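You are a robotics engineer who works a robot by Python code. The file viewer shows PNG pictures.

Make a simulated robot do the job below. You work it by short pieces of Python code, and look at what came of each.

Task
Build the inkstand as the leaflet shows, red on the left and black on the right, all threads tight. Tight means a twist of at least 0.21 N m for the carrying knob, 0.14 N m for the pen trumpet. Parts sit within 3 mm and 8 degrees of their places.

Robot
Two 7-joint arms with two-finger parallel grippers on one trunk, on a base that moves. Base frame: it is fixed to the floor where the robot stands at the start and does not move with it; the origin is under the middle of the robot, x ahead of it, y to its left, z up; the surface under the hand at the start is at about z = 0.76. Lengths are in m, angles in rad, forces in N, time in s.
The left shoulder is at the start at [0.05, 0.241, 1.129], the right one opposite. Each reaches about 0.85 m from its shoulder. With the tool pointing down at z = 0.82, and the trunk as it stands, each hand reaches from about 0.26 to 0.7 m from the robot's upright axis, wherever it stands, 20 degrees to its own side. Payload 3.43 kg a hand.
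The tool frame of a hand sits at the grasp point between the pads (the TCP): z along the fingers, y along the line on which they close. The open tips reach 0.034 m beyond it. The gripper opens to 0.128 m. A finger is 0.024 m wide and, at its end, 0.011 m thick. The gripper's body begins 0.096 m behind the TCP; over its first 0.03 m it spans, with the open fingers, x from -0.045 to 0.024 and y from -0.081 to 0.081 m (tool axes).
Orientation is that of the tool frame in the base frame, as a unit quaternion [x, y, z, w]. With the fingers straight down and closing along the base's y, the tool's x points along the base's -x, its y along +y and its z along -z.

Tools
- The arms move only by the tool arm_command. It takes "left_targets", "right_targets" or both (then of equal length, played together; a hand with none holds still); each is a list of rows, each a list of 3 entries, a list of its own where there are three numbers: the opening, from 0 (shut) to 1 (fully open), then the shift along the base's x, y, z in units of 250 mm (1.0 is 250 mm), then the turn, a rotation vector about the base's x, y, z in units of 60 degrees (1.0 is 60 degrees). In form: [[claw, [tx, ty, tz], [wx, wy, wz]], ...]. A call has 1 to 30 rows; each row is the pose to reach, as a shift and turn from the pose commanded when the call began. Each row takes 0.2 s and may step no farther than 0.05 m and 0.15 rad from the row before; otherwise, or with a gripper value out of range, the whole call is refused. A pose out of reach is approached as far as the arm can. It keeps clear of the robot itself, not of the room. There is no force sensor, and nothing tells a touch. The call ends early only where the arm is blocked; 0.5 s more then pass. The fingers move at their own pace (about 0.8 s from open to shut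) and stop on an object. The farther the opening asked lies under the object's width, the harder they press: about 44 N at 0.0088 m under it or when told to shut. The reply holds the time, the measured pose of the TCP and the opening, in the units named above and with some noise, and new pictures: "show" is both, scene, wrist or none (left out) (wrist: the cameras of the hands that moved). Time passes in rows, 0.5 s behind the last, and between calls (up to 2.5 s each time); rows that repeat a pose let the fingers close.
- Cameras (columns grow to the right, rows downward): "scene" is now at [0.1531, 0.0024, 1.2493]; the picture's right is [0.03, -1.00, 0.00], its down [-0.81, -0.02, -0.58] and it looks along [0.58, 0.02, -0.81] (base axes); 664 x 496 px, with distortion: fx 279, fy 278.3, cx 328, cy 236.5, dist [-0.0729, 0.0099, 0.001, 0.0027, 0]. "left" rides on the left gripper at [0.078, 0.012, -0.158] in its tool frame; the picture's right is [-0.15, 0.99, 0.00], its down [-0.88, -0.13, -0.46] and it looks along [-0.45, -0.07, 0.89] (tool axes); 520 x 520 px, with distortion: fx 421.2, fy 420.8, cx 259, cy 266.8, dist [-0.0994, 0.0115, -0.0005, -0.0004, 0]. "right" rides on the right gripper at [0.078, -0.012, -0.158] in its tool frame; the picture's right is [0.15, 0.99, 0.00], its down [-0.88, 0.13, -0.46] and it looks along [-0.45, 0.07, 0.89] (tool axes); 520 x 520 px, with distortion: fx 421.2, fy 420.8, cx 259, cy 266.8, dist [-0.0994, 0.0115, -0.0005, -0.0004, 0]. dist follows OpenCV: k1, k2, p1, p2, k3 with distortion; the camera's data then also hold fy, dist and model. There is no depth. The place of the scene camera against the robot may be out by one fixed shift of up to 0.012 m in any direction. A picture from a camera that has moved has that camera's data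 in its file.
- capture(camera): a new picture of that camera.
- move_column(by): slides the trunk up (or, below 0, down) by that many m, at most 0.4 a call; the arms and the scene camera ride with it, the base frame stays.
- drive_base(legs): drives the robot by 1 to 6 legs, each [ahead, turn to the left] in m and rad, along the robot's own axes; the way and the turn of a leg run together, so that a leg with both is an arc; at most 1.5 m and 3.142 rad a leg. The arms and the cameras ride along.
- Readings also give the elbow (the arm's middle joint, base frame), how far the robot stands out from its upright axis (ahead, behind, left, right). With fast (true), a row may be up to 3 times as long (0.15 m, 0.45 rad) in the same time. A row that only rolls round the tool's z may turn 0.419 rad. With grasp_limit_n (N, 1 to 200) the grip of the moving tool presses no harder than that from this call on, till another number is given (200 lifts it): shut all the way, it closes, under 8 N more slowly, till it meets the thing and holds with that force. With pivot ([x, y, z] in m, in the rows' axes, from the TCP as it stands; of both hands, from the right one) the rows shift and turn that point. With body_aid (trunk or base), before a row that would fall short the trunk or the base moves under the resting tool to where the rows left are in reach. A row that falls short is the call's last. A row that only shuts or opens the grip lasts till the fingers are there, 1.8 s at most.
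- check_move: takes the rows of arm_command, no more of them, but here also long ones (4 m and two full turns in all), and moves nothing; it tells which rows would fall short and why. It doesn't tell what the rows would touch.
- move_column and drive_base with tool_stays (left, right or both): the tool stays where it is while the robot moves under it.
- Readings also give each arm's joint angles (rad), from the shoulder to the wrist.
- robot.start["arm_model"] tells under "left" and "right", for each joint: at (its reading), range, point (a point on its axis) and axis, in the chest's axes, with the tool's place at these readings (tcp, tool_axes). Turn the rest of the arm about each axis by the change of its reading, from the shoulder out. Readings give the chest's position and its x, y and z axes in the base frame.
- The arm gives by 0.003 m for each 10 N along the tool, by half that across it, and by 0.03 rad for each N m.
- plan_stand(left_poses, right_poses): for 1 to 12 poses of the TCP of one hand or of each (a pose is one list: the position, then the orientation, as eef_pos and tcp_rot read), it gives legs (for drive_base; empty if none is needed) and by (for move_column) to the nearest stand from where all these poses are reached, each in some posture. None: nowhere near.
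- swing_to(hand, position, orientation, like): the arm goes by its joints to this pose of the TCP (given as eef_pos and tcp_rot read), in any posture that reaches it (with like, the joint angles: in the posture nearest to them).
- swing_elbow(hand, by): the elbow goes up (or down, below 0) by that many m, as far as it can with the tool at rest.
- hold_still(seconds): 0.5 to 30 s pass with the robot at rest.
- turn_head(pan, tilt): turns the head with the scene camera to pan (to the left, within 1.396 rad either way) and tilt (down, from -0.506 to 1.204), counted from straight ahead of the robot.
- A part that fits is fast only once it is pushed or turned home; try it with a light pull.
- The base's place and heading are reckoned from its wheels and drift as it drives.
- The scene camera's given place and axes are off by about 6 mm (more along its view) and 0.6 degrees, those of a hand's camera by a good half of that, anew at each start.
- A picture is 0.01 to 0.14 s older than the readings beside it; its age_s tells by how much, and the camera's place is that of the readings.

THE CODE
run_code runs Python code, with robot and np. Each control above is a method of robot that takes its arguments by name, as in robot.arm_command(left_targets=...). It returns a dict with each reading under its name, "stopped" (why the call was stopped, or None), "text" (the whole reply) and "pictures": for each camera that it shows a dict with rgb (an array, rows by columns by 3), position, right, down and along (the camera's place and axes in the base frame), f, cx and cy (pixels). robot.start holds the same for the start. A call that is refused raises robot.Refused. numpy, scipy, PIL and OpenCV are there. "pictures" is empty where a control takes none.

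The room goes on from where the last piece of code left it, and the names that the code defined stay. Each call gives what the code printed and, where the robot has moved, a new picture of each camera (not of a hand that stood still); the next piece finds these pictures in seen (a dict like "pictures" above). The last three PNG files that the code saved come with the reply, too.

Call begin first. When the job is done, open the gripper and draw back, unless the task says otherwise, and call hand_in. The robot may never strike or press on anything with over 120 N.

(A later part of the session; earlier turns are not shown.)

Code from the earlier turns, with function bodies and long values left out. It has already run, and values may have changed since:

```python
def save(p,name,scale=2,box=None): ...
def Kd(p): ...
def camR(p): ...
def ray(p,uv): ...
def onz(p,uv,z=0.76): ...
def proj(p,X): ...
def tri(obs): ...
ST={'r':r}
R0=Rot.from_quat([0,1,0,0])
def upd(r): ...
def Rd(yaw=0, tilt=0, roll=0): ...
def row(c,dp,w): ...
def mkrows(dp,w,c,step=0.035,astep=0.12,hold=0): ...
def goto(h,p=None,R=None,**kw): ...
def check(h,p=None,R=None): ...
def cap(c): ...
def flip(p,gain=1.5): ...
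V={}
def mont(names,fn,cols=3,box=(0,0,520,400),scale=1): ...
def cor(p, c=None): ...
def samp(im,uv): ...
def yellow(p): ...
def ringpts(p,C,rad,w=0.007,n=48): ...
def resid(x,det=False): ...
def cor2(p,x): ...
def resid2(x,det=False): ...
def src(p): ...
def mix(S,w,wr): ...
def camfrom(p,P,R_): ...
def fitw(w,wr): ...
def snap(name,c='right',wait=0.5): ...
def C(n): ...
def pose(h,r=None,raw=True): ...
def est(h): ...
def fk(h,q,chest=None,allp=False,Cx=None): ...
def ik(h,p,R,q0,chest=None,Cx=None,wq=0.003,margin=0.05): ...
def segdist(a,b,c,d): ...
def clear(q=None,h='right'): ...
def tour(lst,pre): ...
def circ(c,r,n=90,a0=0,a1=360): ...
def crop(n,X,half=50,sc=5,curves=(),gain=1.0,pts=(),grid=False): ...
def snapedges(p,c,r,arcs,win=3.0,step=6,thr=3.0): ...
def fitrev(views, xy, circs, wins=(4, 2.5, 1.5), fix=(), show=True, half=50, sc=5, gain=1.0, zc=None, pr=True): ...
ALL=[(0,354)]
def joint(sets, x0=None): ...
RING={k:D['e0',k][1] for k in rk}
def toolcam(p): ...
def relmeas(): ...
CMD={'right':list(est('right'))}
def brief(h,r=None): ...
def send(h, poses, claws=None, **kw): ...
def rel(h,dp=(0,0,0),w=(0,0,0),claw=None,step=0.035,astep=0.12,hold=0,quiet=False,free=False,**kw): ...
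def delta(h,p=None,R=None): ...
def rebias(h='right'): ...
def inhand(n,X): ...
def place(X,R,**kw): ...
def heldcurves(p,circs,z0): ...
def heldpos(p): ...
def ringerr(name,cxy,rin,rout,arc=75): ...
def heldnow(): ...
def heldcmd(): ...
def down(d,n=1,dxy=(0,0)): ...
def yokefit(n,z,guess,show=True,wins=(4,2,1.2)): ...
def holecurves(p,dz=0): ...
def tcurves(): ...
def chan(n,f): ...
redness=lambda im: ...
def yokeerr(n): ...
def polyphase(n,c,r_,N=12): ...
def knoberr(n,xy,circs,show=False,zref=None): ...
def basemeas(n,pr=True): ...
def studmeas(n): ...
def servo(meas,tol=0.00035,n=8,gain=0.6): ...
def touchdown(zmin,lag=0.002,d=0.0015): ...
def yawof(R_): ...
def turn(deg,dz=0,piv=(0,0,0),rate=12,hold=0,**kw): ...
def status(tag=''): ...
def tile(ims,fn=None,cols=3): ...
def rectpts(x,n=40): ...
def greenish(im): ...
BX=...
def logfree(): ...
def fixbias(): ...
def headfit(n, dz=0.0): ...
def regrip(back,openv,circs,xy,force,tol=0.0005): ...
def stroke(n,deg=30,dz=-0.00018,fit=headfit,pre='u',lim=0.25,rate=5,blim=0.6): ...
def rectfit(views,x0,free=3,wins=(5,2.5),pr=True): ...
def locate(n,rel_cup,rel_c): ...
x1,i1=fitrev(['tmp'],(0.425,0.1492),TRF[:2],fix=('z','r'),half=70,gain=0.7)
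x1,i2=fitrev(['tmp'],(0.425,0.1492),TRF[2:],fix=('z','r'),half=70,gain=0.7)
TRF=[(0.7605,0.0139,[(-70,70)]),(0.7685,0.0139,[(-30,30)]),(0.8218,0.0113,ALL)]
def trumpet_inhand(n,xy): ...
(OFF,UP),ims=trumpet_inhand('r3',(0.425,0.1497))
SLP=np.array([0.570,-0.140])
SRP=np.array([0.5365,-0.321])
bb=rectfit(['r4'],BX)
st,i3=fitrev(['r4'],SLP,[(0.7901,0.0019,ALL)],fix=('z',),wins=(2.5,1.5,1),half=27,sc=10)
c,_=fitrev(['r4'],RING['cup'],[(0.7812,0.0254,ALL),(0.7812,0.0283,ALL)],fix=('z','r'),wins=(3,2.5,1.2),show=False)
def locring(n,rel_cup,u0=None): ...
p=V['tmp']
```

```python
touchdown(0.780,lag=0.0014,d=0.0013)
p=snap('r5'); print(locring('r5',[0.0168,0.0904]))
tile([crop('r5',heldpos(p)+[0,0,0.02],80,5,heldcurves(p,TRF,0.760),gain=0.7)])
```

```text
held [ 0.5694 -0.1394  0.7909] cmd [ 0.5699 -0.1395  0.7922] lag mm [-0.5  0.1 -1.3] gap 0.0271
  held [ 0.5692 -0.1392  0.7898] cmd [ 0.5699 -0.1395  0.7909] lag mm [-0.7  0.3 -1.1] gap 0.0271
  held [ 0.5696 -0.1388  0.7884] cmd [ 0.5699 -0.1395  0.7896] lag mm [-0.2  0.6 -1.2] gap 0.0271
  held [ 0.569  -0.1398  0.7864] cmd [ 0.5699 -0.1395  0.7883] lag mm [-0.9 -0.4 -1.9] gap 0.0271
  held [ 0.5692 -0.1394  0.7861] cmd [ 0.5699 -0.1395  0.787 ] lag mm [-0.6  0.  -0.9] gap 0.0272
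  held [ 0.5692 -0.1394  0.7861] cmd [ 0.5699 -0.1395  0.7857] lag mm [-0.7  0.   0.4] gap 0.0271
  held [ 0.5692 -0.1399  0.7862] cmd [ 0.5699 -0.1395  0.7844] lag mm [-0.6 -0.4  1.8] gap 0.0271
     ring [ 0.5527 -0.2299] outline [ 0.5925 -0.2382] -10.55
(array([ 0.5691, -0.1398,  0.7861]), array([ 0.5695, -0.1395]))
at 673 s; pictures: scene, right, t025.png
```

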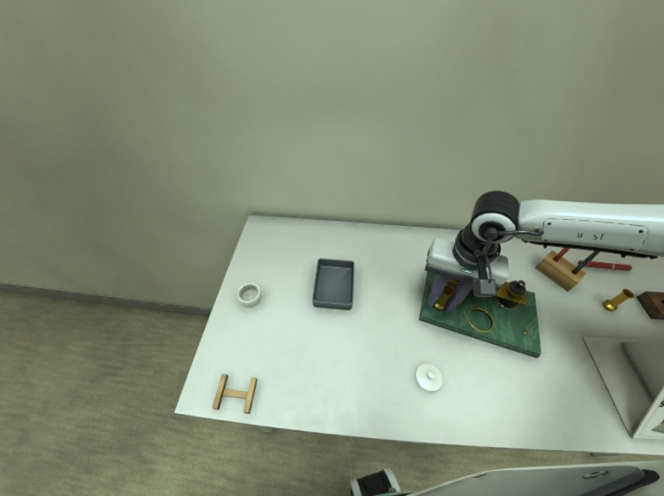

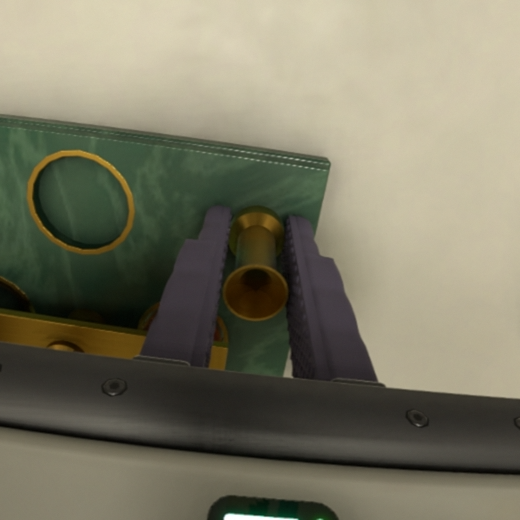

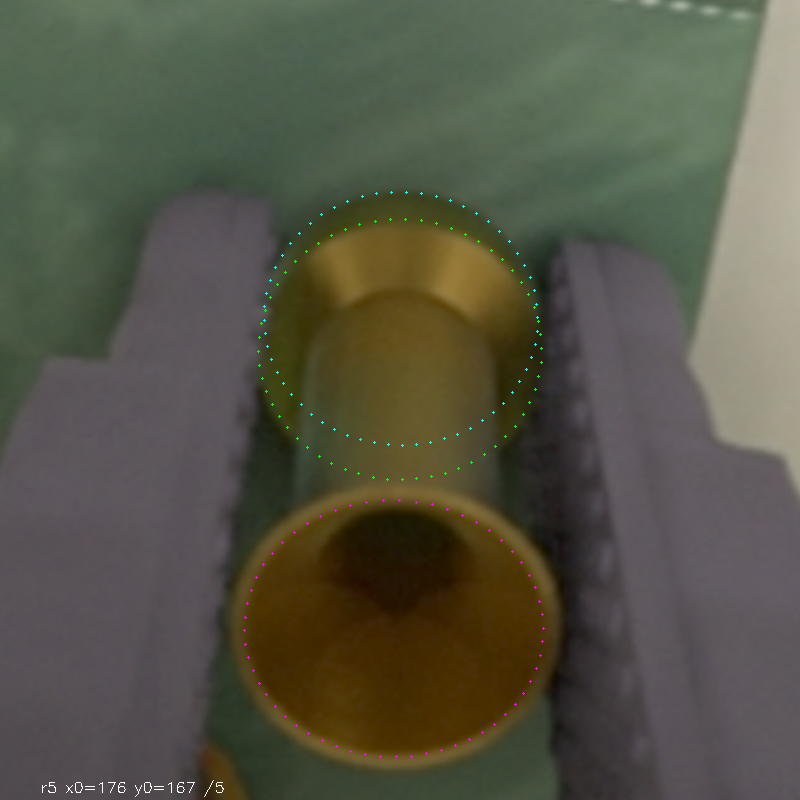

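```python
def mouthfit(n):
    p=V[n]; c=cor(camfrom(p,np.array([0,0,1.0]),R0))
    x_,_=fitrev([c],(-0.0003,0.0003),[(1.026,0.0112,[(-60,60)]),(1.026,0.0124,[(125,235)])],fix=('z','r'),wins=(3,1.5),show=False,pr=False)
    return (x_[:2]*1000,0.0)
rel('right',(0,0,0.0006),quiet=True)
stroke(9,30,dz=-0.0001,fit=mouthfit,pre='z',rate=7.5,lim=0.4,blim=1.5)
tile([crop('z%d'%i,(257,255),80,3,gain=0.7) for i in (0,2,4,6,8)])
```

```text
start (array([-0.5732,  0.096 ]), 0.0) base -10.49
no edges
yaw -40 z 0.8211 lag [-0.2 -0.5  0.4] twist -0.28 gap 0.0264 q7 -1.201 hand [-0.7  0.3] 0.0 base [ 0.5926 -0.2376] -10.49
yaw -70 z 0.8212 lag [ 0.8 -0.   0.6] twist -0.15 gap 0.0264 q7 -0.681 hand [-0.6  0.2] 0.0 base [ 0.5932 -0.2377] -10.50
yaw -100 z 0.8212 lag [ 0.8 -0.1  0.7] twist 0.01 gap 0.0264 q7 -0.168 hand [-1.   0.3] 0.0 base [ 0.5936 -0.2378] -10.24
yaw -130 z 0.8213 lag [ 0.4 -0.6  0.9] twist -0.26 gap 0.0264 q7 0.36 hand [-0.6  0.2] 0.0 base [ 0.5934 -0.2378] -10.47
yaw -160 z 0.8212 lag [ 0.1 -0.4  0.9] twist -0.22 gap 0.0264 q7 0.881 hand [-1.1  0.2] 0.0 base [ 0.5929 -0.2377] -10.36
yaw 170 z 0.8215 lag [-0.6  0.5  1.3] twist -0.39 gap 0.0264 q7 1.412 hand [-1.   0.3] 0.0 base [ 0.5931 -0.237 ] -10.45
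yaw 140 z 0.8214 lag [-0.7  0.2  1.3] twist -0.19 gap 0.0264 q7 1.927 hand [-1.   0.2] 0.0 base [ 0.5925 -0.2383] -10.41
yaw 110 z 0.8216 lag [-0.5  0.6  1.6] twist -0.24 gap 0.0264 q7 2.449 hand [-0.9  0.7] 0.0 base [ 0.5925 -0.2377] -10.38
yaw 80 z 0.8217 lag [-0.5  0.8  1.8] twist -0.33 gap 0.0264 q7 2.965 hand [-0.9  0.2] 0.0 base [ 0.5921 -0.2371] -10.56
at 689 s; pictures: scene, right, t026.png
```

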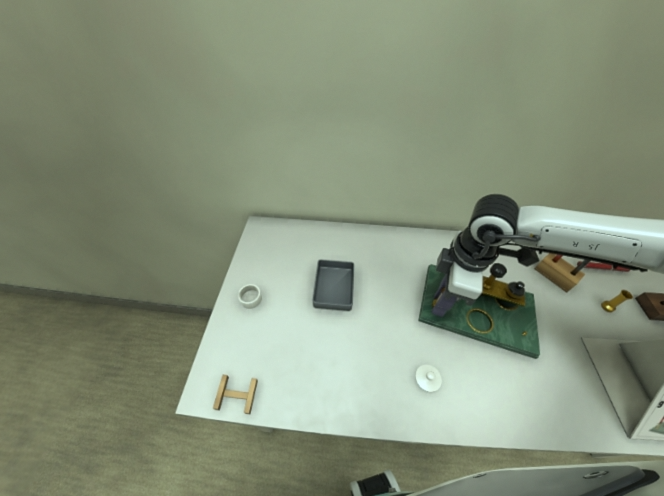

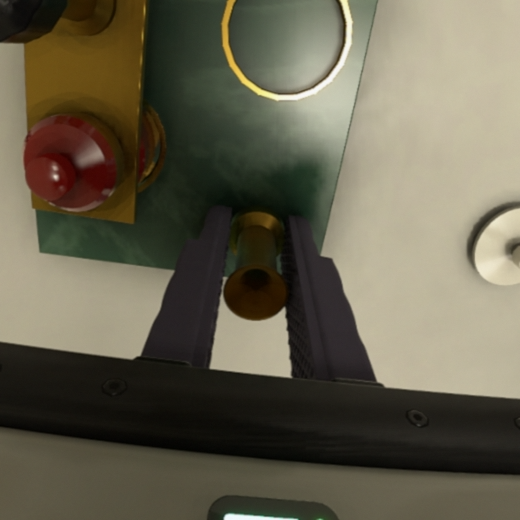

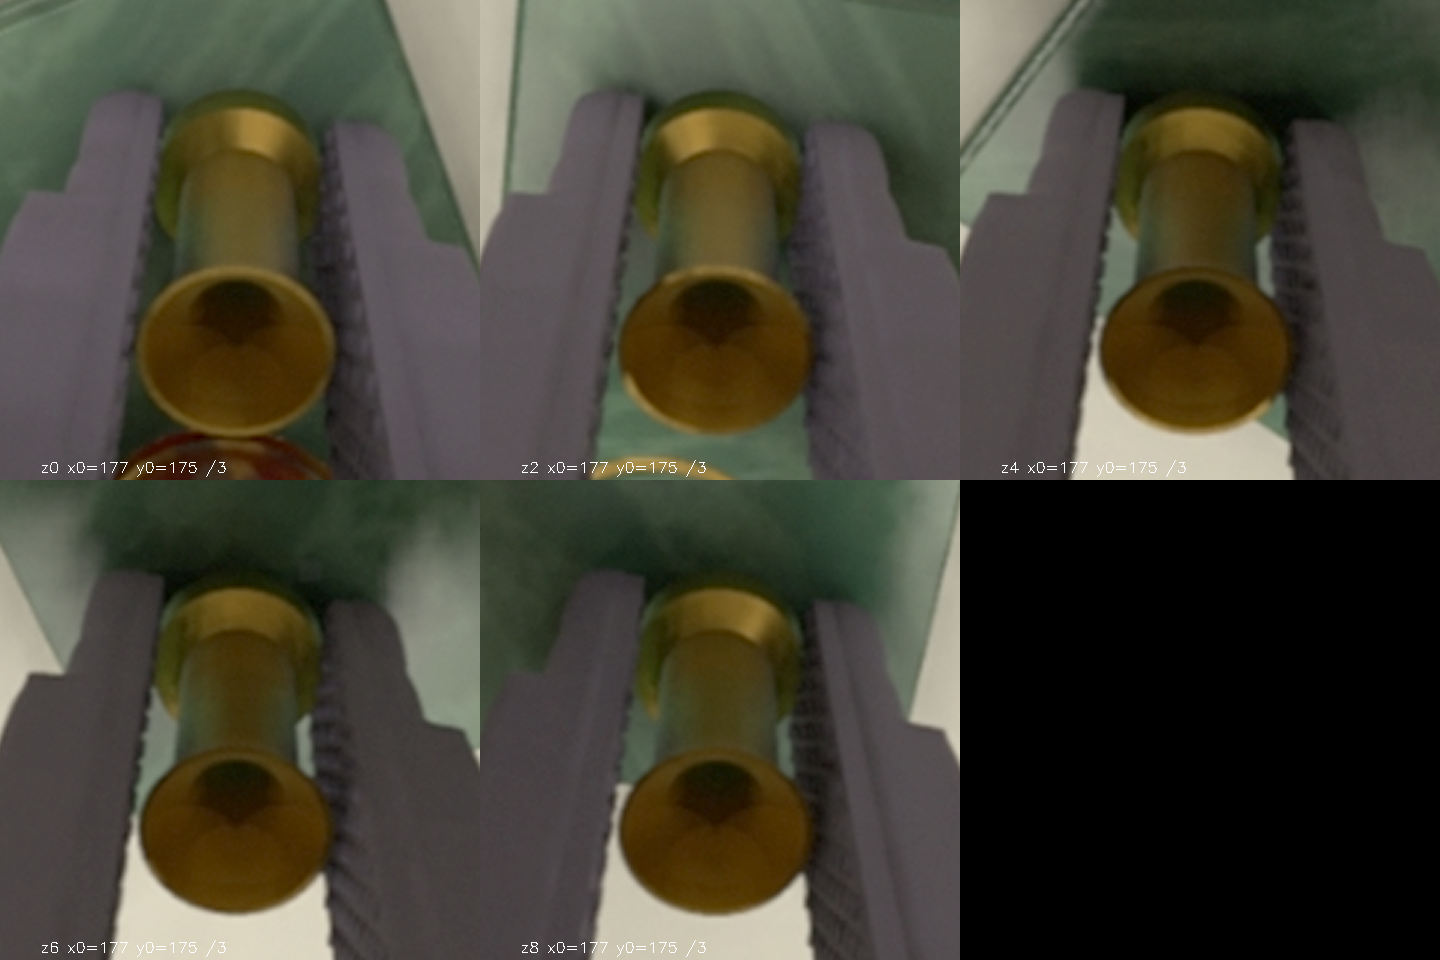

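```python
down(-0.0015,4)
```

```text
held [ 0.5692 -0.1386  0.7859] cmd [ 0.5701 -0.1401  0.7856] lag mm [-1.   1.5  0.3] gap 0.0264
  held [ 0.5705 -0.1405  0.7855] cmd [ 0.5701 -0.1401  0.7871] lag mm [ 0.3 -0.3 -1.6] gap 0.0264
  held [ 0.5703 -0.1401  0.7853] cmd [ 0.5701 -0.1401  0.7886] lag mm [ 0.2  0.  -3.3] gap 0.0264
  held [ 0.5702 -0.1413  0.7861] cmd [ 0.5701 -0.1401  0.7901] lag mm [ 0.1 -1.2 -4. ] gap 0.0264
at 691 s; pictures: scene
```

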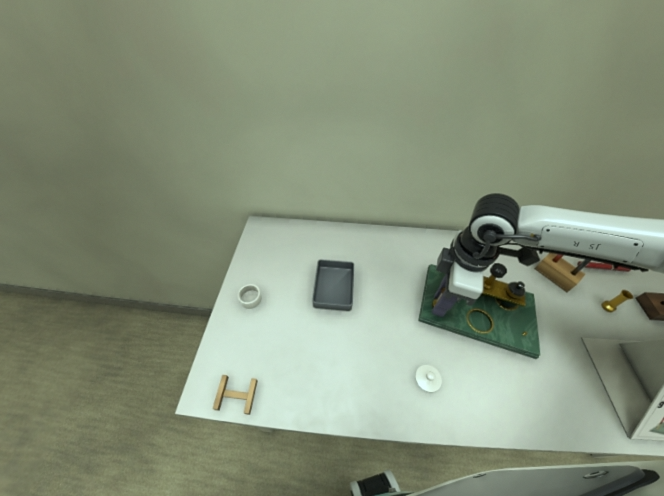

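```python
down(0.0035,1)
def tstroke(xy,z,back,n,deg=30,force=15,pitch=0.001,lim=0.2):
    rel('right',claw=0.35,hold=3,quiet=True)
    r=turn(back,rate=20); assert not r['bad']
    goto('right',(xy[0],xy[1],z),quiet=True)
    snap('tmp'); P,_=est('right'); m=mouthfit('tmp')[0]; print('open: tcp',P,'lag',np.round((P-CMD['right'][0])*1000,1),'mouth',np.round(m,1))
    rel('right',claw=0.0,hold=2,grasp_limit_n=force,quiet=True)
    out=[]
    for i in range(n):
        r=turn(-deg,dz=-pitch*deg/360,rate=min(10,deg/2)); P,R_=est('right'); w=np.degrees((R_*CMD['right'][1].inv()).as_rotvec())
        out.append(np.r_[yawof(CMD['right'][1]),P[2]*1000,(P-CMD['right'][0])*1000,w[2],ST['r']['right_finger_gap']*1000,ST['r']['right_joint angles'][6]])
        if r['bad'] or (len(out)>1 and out[-1][5]>lim and out[-2][5]>lim): print('halt'); break
    print(np.round(np.array(out),2)); snap('tmp'); print('end mouth',np.round(mouthfit('tmp')[0],1)); rectfit(['tmp'],BX)
    return np.array(out)
o=tstroke((0.5701,-0.1400),0.8222,310,10)
o=tstroke((0.5701,-0.1400),0.8214,300,10)
```

```text
held [ 0.5704 -0.1409  0.7863] cmd [ 0.5701 -0.1401  0.7866] lag mm [ 0.3 -0.7 -0.3] gap 0.0264
open: tcp [ 0.5699 -0.14    0.8219] lag [-0.2 -0.  -0.3] mouth [-0.3 -0.2]
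[[   0.    821.41   -0.46   -0.31   -0.7    -0.35   27.6    -1.89]
 [ -30.    821.06   -0.82   -0.56   -0.97   -0.47   27.6    -1.37]
 [ -60.    820.97   -0.6    -0.57   -0.98   -0.28   27.6    -0.86]
 [ -90.    821.09   -0.21    0.34   -0.77   -0.29   27.6    -0.33]
 [-120.    821.15    0.24    0.59   -0.63   -0.42   27.6     0.19]
 [-150.    821.42    0.17   -0.03   -0.28   -0.41   27.6     0.71]
 [-180.    821.29   -0.22   -0.19   -0.33   -0.52   27.6     1.24]
 [ 150.    821.85   -0.02    0.4     0.32   -0.09   27.6     1.75]
 [ 120.    821.64   -0.15    0.28    0.19   -0.36   27.6     2.28]
 [  90.    821.09   -0.55   -0.06   -0.28   -0.37   27.6     2.8 ]]
end mouth [-1.1  0. ]
base c [ 0.5917 -0.2381] ang -10.49  mad 0.04 n 29
open: tcp [ 0.57   -0.1402  0.8203] lag [-0.1 -0.2 -1.1] mouth [0.  0.3]
[[   0.    820.36   -0.13    0.62   -0.96   -0.37   26.6    -1.9 ]
 [ -30.    820.13   -0.06    0.28   -1.1    -0.5    26.2    -1.37]
 [ -60.    819.84   -0.1     0.09   -1.31   -0.1    26.2    -0.86]
 [ -90.    820.11    0.8     0.52   -0.95   -0.02   26.2    -0.34]
 [-120.    819.77    0.03    0.42   -1.21   -0.45   26.2     0.19]
 [-150.    819.67    0.03    0.09   -1.23   -0.35   26.2     0.71]
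 [-180.    820.09    0.25   -0.08   -0.72   -0.43   26.2     1.24]
 [ 150.    819.52    0.1    -0.27   -1.22   -0.39   26.2     1.76]
 [ 120.    819.53   -0.18   -0.25   -1.12   -0.27   26.2     2.28]
 [  90.    819.14    0.33   -0.03   -1.43   -0.33   26.2     2.8 ]]
end mouth [-0.6  0.2]
base c [ 0.5925 -0.2385] ang -10.38  mad 0.05 n 28
at 728 s; pictures: scene, right
```

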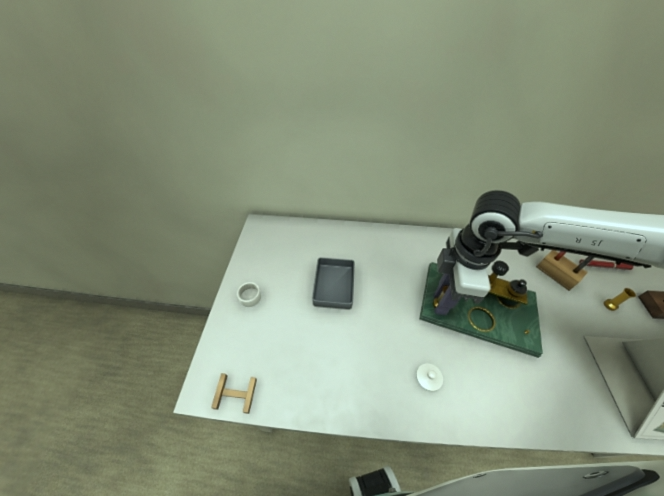

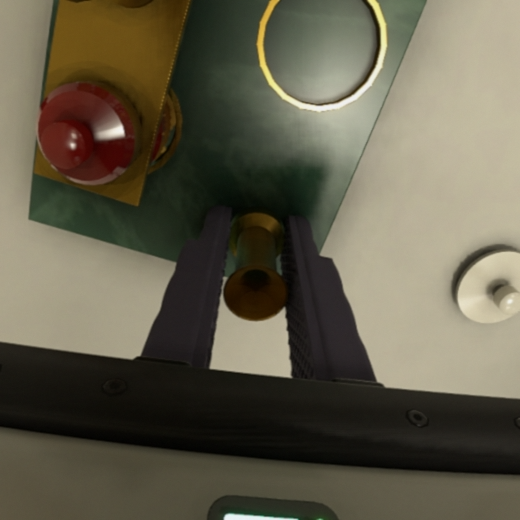

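```python
def mouthz(n,xy):
    x_,_=fitrev([n],xy,[(0.846,0.0112,[(-60,60)]),(0.846,0.0124,[(125,235)])],fix=('x','y','r'),wins=(6,3,1.5),show=False); return x_
def tstroke(xy,z,back,n,deg=30,force=15,pitch=0.001,lim=0.05):
    rel('right',claw=0.35,hold=3,quiet=True)
    if back: r=turn(back,rate=20); assert not r['bad']
    goto('right',(xy[0],xy[1],z),quiet=True)
    snap('open'); P,_=est('right'); m=mouthfit('open')[0]; print('open: tcp',P,'lag',np.round((P-CMD['right'][0])*1000,1),'mouth',np.round(m,1))
    rel('right',claw=0.0,hold=2,grasp_limit_n=force,quiet=True)
    out=[]; halt=False
    for i in range(n):
        r=turn(-deg,dz=-pitch*deg/360,rate=min(10,deg/2)); P,R_=est('right'); w=np.degrees((R_*CMD['right'][1].inv()).as_rotvec())
        out.append(np.r_[yawof(CMD['right'][1]),P[2]*1000,(P-CMD['right'][0])*1000,w[2],ST['r']['right_finger_gap']*1000,ST['r']['right_joint angles'][6]])
        if r['bad'] or (len(out)>1 and out[-1][5]>lim and out[-2][5]>lim): print('halt'); halt=True; break
    print(np.round(np.array(out),2)); snap('tmp'); print('end mouth',np.round(mouthfit('tmp')[0],1)); rectfit(['tmp'],BX)
    return np.array(out),halt
for z in (0.8205,0.8197):
    o,h=tstroke((0.5701,-0.1400),z,300,10)
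    mouthz('open',(0.5698,-0.1399))
    if h: break
```

```text
open: tcp [ 0.5689 -0.1402  0.8193] lag [-1.2 -0.2 -1.2] mouth [0.6 0.3]
[[   0.    818.93   -1.01   -0.02   -1.49   -0.22   27.6    -1.89]
 [ -30.    818.77   -1.2     0.67   -1.56    0.01   27.6    -1.38]
 [ -60.    818.97   -0.21    0.5    -1.28   -0.06   27.5    -0.86]
 [ -90.    819.97   -0.33    0.18   -0.2    -0.31   26.1    -0.33]
 [-120.    819.99   -0.1     0.09   -0.09   -0.17   26.1     0.18]
 [-150.    820.28   -0.49   -0.02    0.28   -0.45   26.1     0.71]
 [-180.    820.34   -0.22    0.32    0.42   -0.09   26.1     1.23]
 [ 150.    819.99   -1.04    0.96    0.16   -0.17   26.1     1.75]
 [ 120.    820.09   -0.41    0.92    0.34   -0.38   26.1     2.27]
 [  90.    819.92   -0.85    0.18    0.25   -0.17   26.1     2.79]]
end mouth [-1.1 -0. ]
base c [ 0.5919 -0.2378] ang -10.53  mad 0.03 n 30
xy [ 0.5698 -0.1399] z,r [[0.8452, 0.0112], [0.8451, 0.0124]] mad px 0.30 n 40
open: tcp [ 0.5701 -0.1411  0.8189] lag [-0.  -1.1 -0.8] mouth [0.2 0.6]
[[   0.    818.91   -0.28   -0.19   -0.71   -0.35   27.1    -1.9 ]
 [ -30.    819.66   -1.43    1.39    0.12   -0.43   27.1    -1.37]
 [ -60.    819.8    -0.9     1.54    0.35   -0.26   27.1    -0.86]
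 [ -90.    818.46    0.06    1.62   -0.91   -0.33   27.1    -0.34]
 [-120.    818.59    0.25    1.38   -0.69   -0.27   27.1     0.19]
 [-150.    817.66    1.09    0.12   -1.54   -0.37   27.      0.72]
 [-180.    818.     -0.42   -0.02   -1.12   -0.35   26.8     1.24]
 [ 150.    817.72   -0.39    0.36   -1.31   -0.4    26.3     1.75]
 [ 120.    817.96   -0.16    1.08   -0.99   -0.4    26.3     2.28]
 [  90.    818.31   -0.18   -0.72   -0.56   -0.11   27.2     2.79]]
end mouth [0.2 0.1]
base c [ 0.5926 -0.2384] ang -10.59  mad 0.02 n 29
xy [ 0.5698 -0.1399] z,r [[0.8446, 0.0112], [0.8444, 0.0124]] mad px 0.39 n 40
at 767 s; pictures: scene
```

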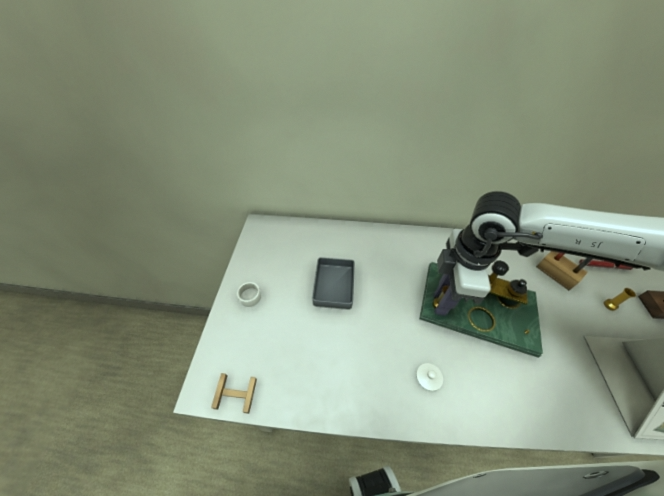

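```python
o,h=tstroke((0.5701,-0.1400),0.8190,300,25,deg=12,lim=0.3)
mouthz('open',(0.5698,-0.1399))
```

```text
open: tcp [ 0.5691 -0.1407  0.817 ] lag [-1.  -0.7 -2. ] mouth [0.5 0.3]
[[  18.    817.05   -1.43   -0.37   -1.92    0.22   26.9    -2.22]
 [   6.    818.34   -0.36    0.14   -0.6    -0.08   27.7    -2.01]
 [  -6.    818.01   -0.3    -0.3    -0.89   -0.13   27.1    -1.8 ]
 [ -18.    818.07   -0.48   -0.2    -0.79    0.41   27.5    -1.6 ]
 [ -30.    818.63   -0.23    0.5    -0.2     0.06   27.7    -1.39]
 [ -42.    818.86   -0.39    0.82    0.06   -0.24   26.7    -1.17]
 [ -54.    818.9    -0.07    0.68    0.14    0.27   27.1    -0.97]
 [ -66.    818.84   -0.1     0.49    0.11    0.03   27.6    -0.76]
 [ -78.    817.22    1.26   -0.24   -1.48   -0.17   27.     -0.54]
 [ -90.    816.87    0.67    0.4    -1.8     0.3    27.1    -0.34]
 [-102.    817.26    0.54   -0.86   -1.38    0.16   27.8    -0.13]
 [-114.    817.64    0.88   -0.42   -0.96   -0.07   27.2     0.08]
 [-126.    817.38    0.26   -0.33   -1.18    0.35   27.2     0.28]
 [-138.    816.61    0.56   -0.14   -1.92    0.1    27.4     0.49]
 [-150.    818.      0.5     0.82   -0.5    -0.2    26.9     0.71]
 [-162.    817.75   -0.84    0.55   -0.71    0.29   26.9     0.9 ]
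 [-174.    817.51   -1.16    0.05   -0.92    0.11   27.5     1.12]
 [ 174.    817.83   -0.12    0.4    -0.57   -0.14   26.9     1.33]
 [ 162.    817.96    0.57    0.63   -0.4     0.27   27.3     1.53]
 [ 150.    817.53   -0.54    0.55   -0.81    0.11   27.5     1.74]
 [ 138.    817.62    0.63    0.05   -0.68   -0.1    26.9     1.95]
 [ 126.    817.66    0.27    0.35   -0.61   -0.03   27.      2.16]
 [ 114.    817.48    0.06    0.04   -0.75    0.04   27.9     2.37]
 [ 102.    817.68    0.45    0.37   -0.52   -0.09   27.      2.58]
 [  90.    817.45    0.01    0.63   -0.72    0.3    27.      2.78]]
end mouth [-0.3  0.2]
base c [ 0.5925 -0.2379] ang -10.38  mad 0.05 n 28
xy [ 0.5698 -0.1399] z,r [[0.8419, 0.0112], [0.8423, 0.0124]] mad px 0.17 n 40
at 796 s; pictures: scene
```

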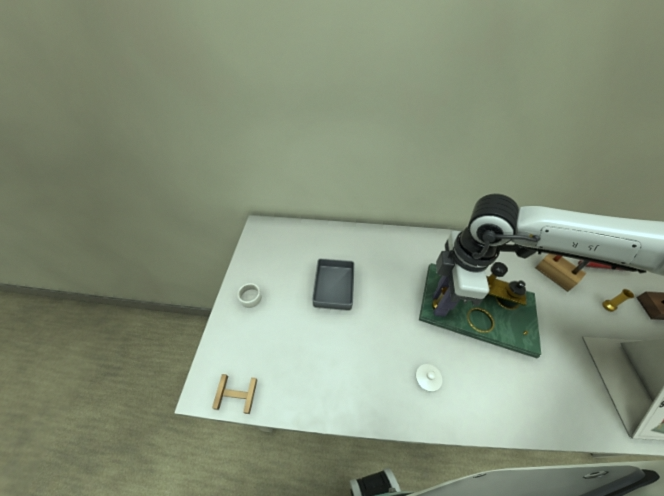

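```python
turn(0.6)
rel('right',claw=0.42,hold=3,quiet=True)
rel('right',(0,0,0.06),step=0.015,quiet=True); rel('right',(0,0,0.10),step=0.025)
turn(150,rate=20)
goto('right',(0.64,-0.30,1.03),Rd(-100,10),claw=0.8); print(clear())
goto('right',(0.67,-0.45,1.03),Rd(-110,10),step=0.025); print(clear()); snap('d2')
goto('right',(0.68,-0.52,1.04),Rd(-150,0),step=0.025); print(clear()); snap('d3')
mont(['d2','d3'],'d23.png',2,scale=1.5)
```

```text
r t 799.9 [ 0.568  -0.1409  0.9777] ypr 90.4 -0.1 -0.1 err mm [-2.1 -0.9 -0.5] deg [-0.05 -0.15 -0.19] gap 0.0539 q [1.272, 1.272, -1.223, 2.075, -1.62, 1.667, 2.787] 
r t 803.6 [ 0.6393 -0.3003  1.0314] ypr -100.4 9.9 -0.0 err mm [-0.7 -0.3  1.4] deg [ 0.08  0.   -0.38] gap 0.1022 q [1.316, 1.417, -1.127, 1.726, -1.689, 1.902, -0.679] 
([np.float64(0.194), np.float64(0.193), np.float64(0.211)], array([ 0.4157, -0.4439,  1.2062]))
r t 805.4 [ 0.669  -0.4511  1.0295] ypr -109.9 10.0 -0.2 err mm [-1.  -1.1 -0.5] deg [0.06 0.23 0.06] gap 0.1022 q [1.278, 1.517, -1.1, 1.316, -1.78, 1.836, -1.026] 
([np.float64(0.212), np.float64(0.198), np.float64(0.171)], array([ 0.3909, -0.4612,  1.2131]))
r t 807.5 [ 0.6803 -0.5189  1.0413] ypr -150.2 -0.1 -0.2 err mm [0.3 1.1 1.3] deg [ 0.26  0.   -0.16] gap 0.1022 q [1.304, 1.511, -1.023, 0.958, -1.744, 1.792, -0.658] 
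([np.float64(0.213), np.float64(0.203), np.float64(0.174)], array([ 0.3921, -0.4604,  1.215 ]))
at 808 s; pictures: scene, right, d23.png
```

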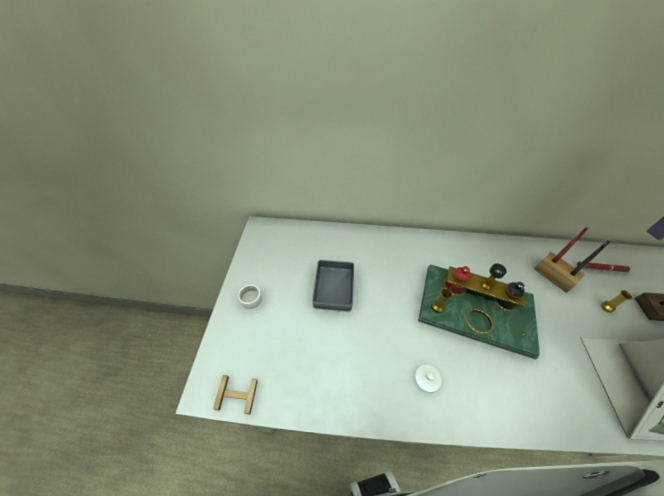

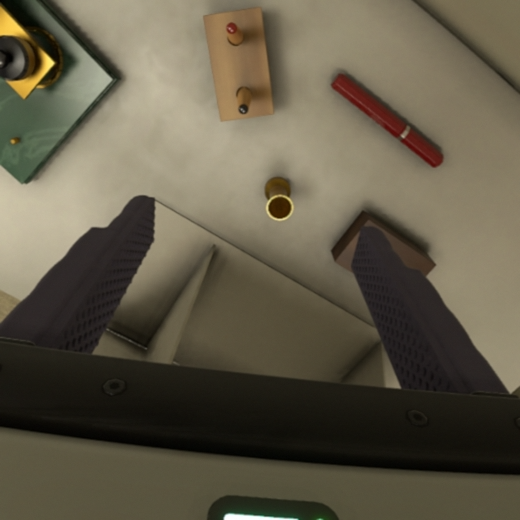

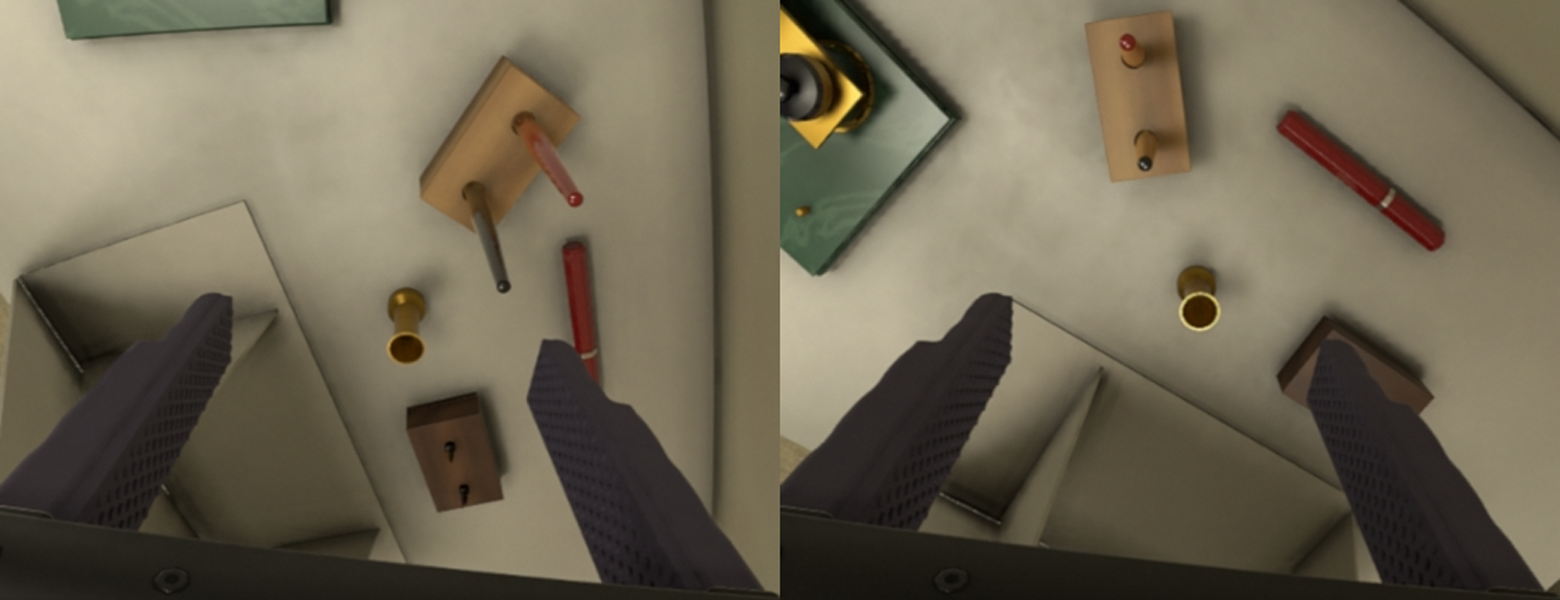

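```python
def T_(l): 
    X,e=tri([(C(n),u) for n,u in l]); print(X,e); return X
t2=T_([('d1',(173,199)),('d2',(270.5,232)),('d3',(279.5,207))])
redtop=T_([('d0',(238.5,288)),('d1',(333,232)),('d2',(383,133)),('d3',(232,28))])
redhole=T_([('d0',(246.5,204)),('d1',(322,153)),('d2',(349,82)),('d3',(235,37))])
blktop=T_([('d0',(183,285)),('d1',(271,238)),('d2',(335,191)),('d3',(243,108.5))])
blkhole=T_([('d0',(202,203)),('d1',(273,158)),('d2',(316,128)),('d3',(243,95))])
print('nib block',onz(C('d2'),[(271,272),(318,262)],0.76),onz(C('d2'),[(273,287),(321,275),(335,333),(293,341)],0.785))
print('stand',onz(C('d2'),[(163,134),(272,375),(185,206)],0.762))
x2t,ims=fitrev(['d1','d2','d3'],t2[:2],[(0.7605,0.0139,[(-70,70)]),(0.8218,0.0115,ALL)],fix=('r',),half=30,sc=8,gain=0.7,wins=(2.5,1.5)); tile(ims)
```

```text
[ 0.6529 -0.5658  0.8229] [array([-0.1,  0.1]), array([ 0.4, -0.4]), array([-0.2,  0.5])]
[ 0.7475 -0.4467  0.9198] [array([0. , 0.1]), array([0.3, 0. ]), array([ 0.4, -0.6]), array([0. , 1.1])]
[ 0.7443 -0.4436  0.7985] [array([0.8, 1.3]), array([-0.8, -0.7]), array([-0.5, -1.1]), array([0.6, 0.7])]
[ 0.7138 -0.4808  0.9207] [array([0.3, 0.1]), array([ 0.2, -0. ]), array([ 0.4, -0.5]), array([-0. ,  1.4])]
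[ 0.7106 -0.478   0.8   ] [array([0.5, 0.4]), array([-0.7,  0.3]), array([-0.8, -0.9]), array([ 0.5, -0.1])]
nib block [[ 0.6337 -0.6639  0.76  ]
 [ 0.6933 -0.6594  0.76  ]] [[ 0.6355 -0.6678  0.785 ]
 [ 0.6947 -0.6602  0.785 ]
 [ 0.7013 -0.7616  0.785 ]
 [ 0.6441 -0.7665  0.785 ]]
stand [[ 0.5605 -0.4675  0.762 ]
 [ 0.597  -0.8617  0.762 ]
 [ 0.5571 -0.5518  0.762 ]]
xy [ 0.6526 -0.5665] z,r [[0.7607, 0.0139], [0.8226, 0.0115]] mad px 0.31 n 252
at 808 s; pictures: t027.png
```

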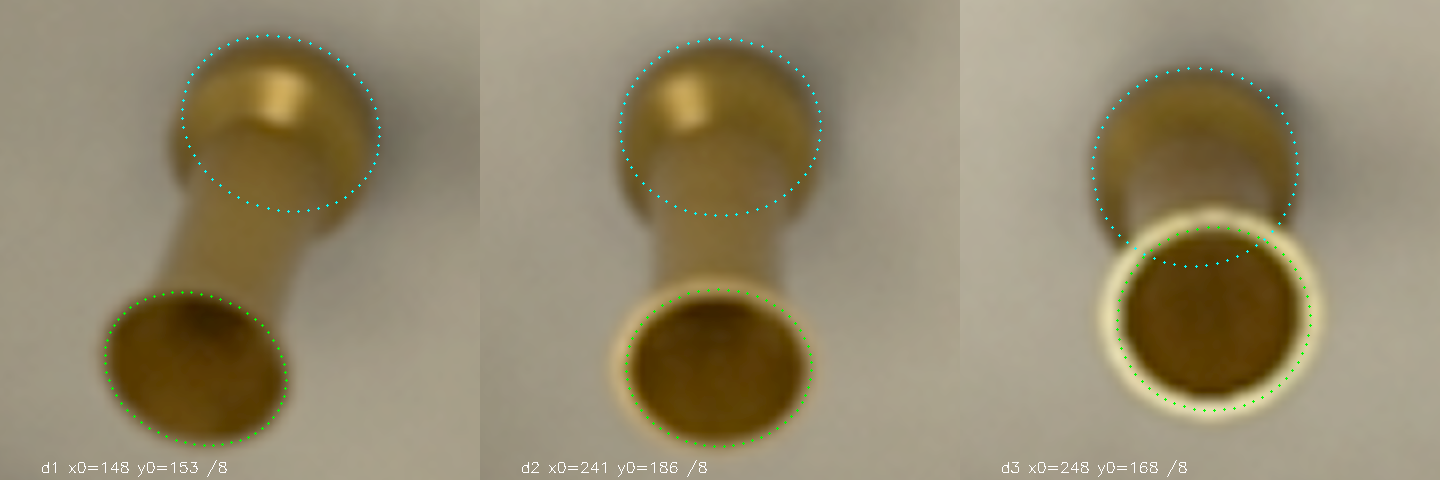

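```python
goto('right',(0.653,-0.566,1.0),Rd(-110,0),claw=0.42,step=0.02); print(clear())
r=upd(robot.swing_elbow(hand='right',by=0.1)); brief('right'); print(clear(),r['stopped'])
check('right',(0.653,-0.566,0.848))
goto('right',(0.653,-0.566,0.95),step=0.02); print(clear())
goto('right',(0.653,-0.566,0.90),step=0.02); print(clear())
upd(robot.turn_head(pan=-1.0,tilt=0.55))
```

```text
r t 809.6 [ 0.6522 -0.5668  0.9996] ypr -110.3 -0.1 -0.1 err mm [-0.8 -0.8 -0.4] deg [ 0.13  0.1  -0.25] gap 0.0841 q [1.164, 1.611, -1.108, 0.92, -1.59, 1.628, -1.466] 
([np.float64(0.231), np.float64(0.198), np.float64(0.139)], array([ 0.367 , -0.4743,  1.2205]))
r t 812.5 [ 0.6524 -0.5669  1.    ] ypr -110.1 0.1 -0.0 err mm [-0.6 -0.9  0. ] deg [-0.11  0.08 -0.11] gap 0.054 q [-0.267, 1.967, -0.524, 0.923, -0.74, 1.253, -1.625] 
([np.float64(0.304), np.float64(0.24), np.float64(0.14)], array([ 0.3921, -0.4398,  1.3165])) None
every row is in reach
r t 813.4 [ 0.6522 -0.5667  0.9501] ypr -110.1 0.1 -0.2 err mm [-0.8 -0.7  0.1] deg [-0.04  0.25 -0.06] gap 0.054 q [-0.384, 1.894, -0.45, 0.92, -0.756, 1.169, -1.621] 
([np.float64(0.279), np.float64(0.2), np.float64(0.14)], array([ 0.3993, -0.4442,  1.2913]))
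r t 814.5 [ 0.6508 -0.5663  0.9008] ypr -110.1 0.1 -0.2 err mm [-2.2 -0.3  0.8] deg [-0.04  0.27 -0.11] gap 0.054 q [-0.578, 1.81, -0.271, 0.892, -0.801, 1.103, -1.613] 
([np.float64(0.249), np.float64(0.16), np.float64(0.138)], array([ 0.4041, -0.4481,  1.2612]))
at 816 s; pictures: scene, right
```

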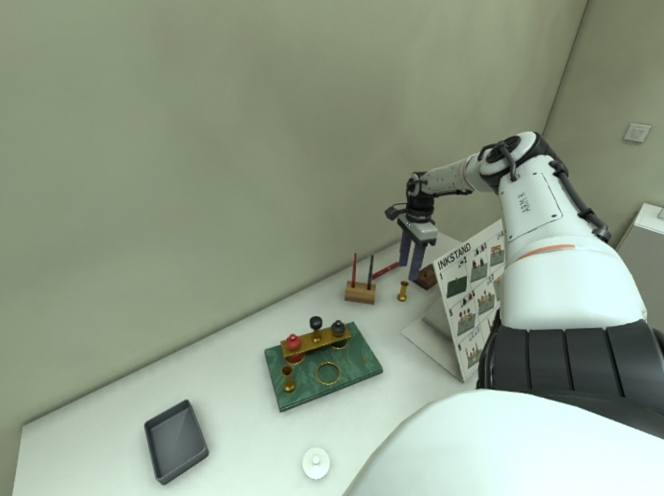

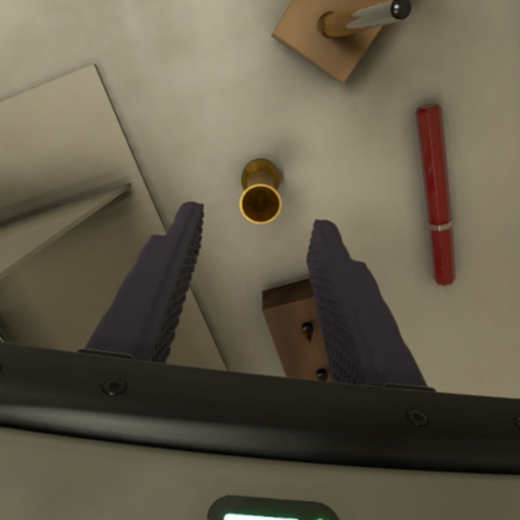

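```python
goto('right',(0.6535,-0.566,0.87),step=0.012); print(clear())
goto('right',(0.6535,-0.566,0.847),step=0.008); print(clear())
assert clear()[0][1]>0.10
servo(lambda n:knoberr(n,x2t[:2],[(0.8218,0.0113,[(-60,60)]),(0.7605,0.0139,[(-70,70)])])[:2],tol=0.0009,n=4)
rel('right',claw=0.0,hold=2,grasp_limit_n=12)
p=snap('s0'); (OFF,UP),ims=trumpet_inhand('s0',x2t[:2])
rel('right',(0,0,0.02),step=0.007); rel('right',(0,0,0.06),step=0.015)
p=snap('s1'); print(clear())
tile(ims+[crop('s1',heldpos(p)+[0,0,0.03],55,5,heldcurves(p,TRF,0.760),gain=0.7)])
```

```text
r t 817.0 [ 0.6523 -0.5659  0.871 ] ypr -110.1 0.1 -0.1 err mm [-1.2  0.1  1. ] deg [-0.06  0.17 -0.12] gap 0.054 q [-0.86, 1.787, -0.042, 0.841, -0.77, 1.059, -1.635] 
([np.float64(0.229), np.float64(0.139), np.float64(0.14)], array([ 0.4128, -0.4445,  1.2423]))
r t 818.1 [ 0.652  -0.5663  0.847 ] ypr -110.1 0.1 -0.2 err mm [-1.5 -0.3 -0. ] deg [-0.05  0.26 -0.08] gap 0.054 q [-1.11, 1.805, 0.103, 0.794, -0.668, 1.014, -1.682] 
([np.float64(0.214), np.float64(0.124), np.float64(0.14)], array([ 0.4232, -0.4377,  1.2296]))
  held [ 0.652  -0.5656  0.8218] target [ 0.653  -0.5661] err mm [ 1.02 -0.47]
  held [ 0.6534 -0.5657  0.8218] target [ 0.653  -0.5665] err mm [-0.41 -0.76]
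r t 822.6 [ 0.6535 -0.5656  0.8475] ypr -110.1 0.1 -0.1 err mm [-0.6  0.7  0.5] deg [-0.07  0.17 -0.1 ] gap 0.0233 q [-1.124, 1.81, 0.112, 0.787, -0.66, 1.016, -1.684] 
xy [ 0.6532 -0.5664] z,r [[0.7605, 0.0139], [0.7685, 0.0139]] mad px 0.13 n 33
xy [ 0.6534 -0.5667] z,r [[0.8218, 0.0113]] mad px 0.11 n 60
(array([-0.0006,  0.0001,  0.0874]), array([-0.0019, -0.0025, -1.    ])) [-0.0009  0.0002  0.0256]
r t 824.2 [ 0.6525 -0.5667  0.8674] ypr -110.1 0.1 -0.2 err mm [-1.6 -0.4  0.4] deg [-0.03  0.21 -0.13] gap 0.0233 q [-0.913, 1.787, -0.002, 0.827, -0.757, 1.056, -1.644] 
r t 825.3 [ 0.6521 -0.5657  0.9274] ypr -110.2 0.1 -0.2 err mm [-2.   0.6  0.4] deg [-0.03  0.21 -0.17] gap 0.0233 q [-0.424, 1.834, -0.367, 0.913, -0.833, 1.154, -1.593] 
([np.float64(0.263), np.float64(0.18), np.float64(0.14)], array([ 0.3985, -0.4495,  1.2739]))
at 826 s; pictures: scene, right, t028.png
```

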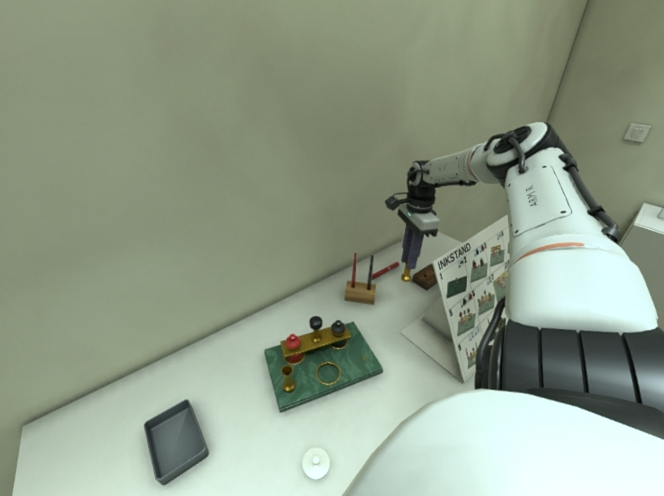

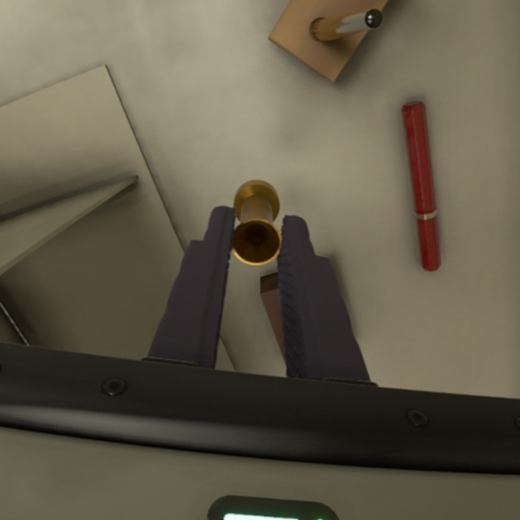

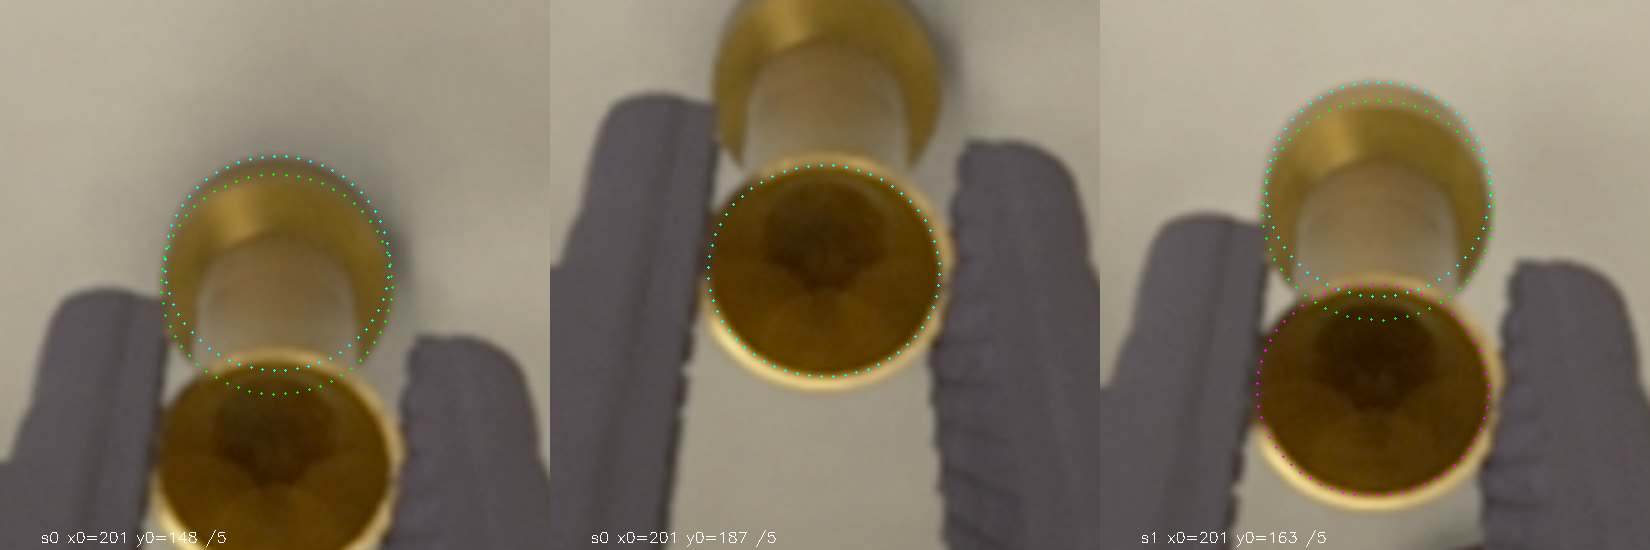

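```python
rel('right',(0,0,0.115),step=0.02); print(clear())
goto('right',(0.64,-0.40,1.04),Rd(-90,0),step=0.025); print(clear())
goto('right',(0.56,-0.32,1.02),Rd(-30,0),step=0.025); print(clear())
place((SRP[0],SRP[1],0.87),Rd(-10,0),step=0.02); print(clear())
upd(robot.turn_head(pan=-0.6,tilt=0.7))
p=snap('s2'); bb=rectfit(['s2'],BX)
st,i3=fitrev(['s2'],SRP,[(0.7901,0.0019,ALL)],fix=('z',),wins=(2.5,1.5,1),half=27,sc=10)
c,_=fitrev(['s2'],RING['cup'],[(0.7812,0.0254,ALL),(0.7812,0.0283,ALL)],fix=('z','r'),wins=(3,2.5,1.2),show=False); print(st[:2]-c[:2],st[:2]-bb[:2])
tile(i3+[crop('s2',heldpos(p)+[0,0,0.03],54,5,heldcurves(p,TRF,0.760),gain=0.7)])
```

```text
r t 827.5 [ 0.653  -0.5677  1.0425] ypr -110.1 0.1 -0.2 err mm [-1.1 -1.5  0.5] deg [-0.04  0.2  -0.12] gap 0.0233 q [-0.201, 1.998, -0.499, 0.887, -0.782, 1.361, -1.621] 
([np.float64(0.316), np.float64(0.272), np.float64(0.14)], array([ 0.3862, -0.4387,  1.3282]))
r t 829.4 [ 0.6405 -0.401   1.0401] ypr -90.4 0.2 -0.0 err mm [ 0.5 -1.   0.1] deg [-0.18  0.04 -0.4 ] gap 0.0233 q [-0.084, 2.229, -0.494, 1.546, -0.817, 1.124, -1.473] 
([np.float64(0.371), np.float64(0.288), np.float64(0.154)], array([ 0.3638, -0.4105,  1.394 ]))
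r t 831.7 [ 0.5606 -0.3201  1.0187] ypr -29.9 -0.1 -0.2 err mm [ 0.6 -0.1 -1.3] deg [-0.17  0.17  0.07] gap 0.0233 q [0.202, 2.217, -0.564, 2.026, -1.072, 1.072, -2.108] 
([np.float64(0.378), np.float64(0.271), np.float64(0.15)], array([ 0.3194, -0.4348,  1.3912]))
r t 833.0 [ 0.5352 -0.3212  0.956 ] ypr -10.1 -0.1 -0.0 err mm [-0.6 -0.2 -1.4] deg [-0.02  0.15 -0.13] gap 0.0233 q [0.197, 2.135, -0.707, 2.122, -1.258, 0.923, -2.34] 
([np.float64(0.363), np.float64(0.214), np.float64(0.14)], array([ 0.3284, -0.4477,  1.3687]))
base c [ 0.5927 -0.2389] ang -10.43  mad 0.07 n 55
xy [ 0.5369 -0.3213] z,r [[0.7901, 0.0019]] mad px 0.05 n 60
xy [ 0.5536 -0.231 ] z,r [[0.7812, 0.0254], [0.7812, 0.0283]] mad px 0.11 n 120
[-0.0166 -0.0903] [-0.0558 -0.0825]
at 835 s; pictures: scene, right, t029.png
```

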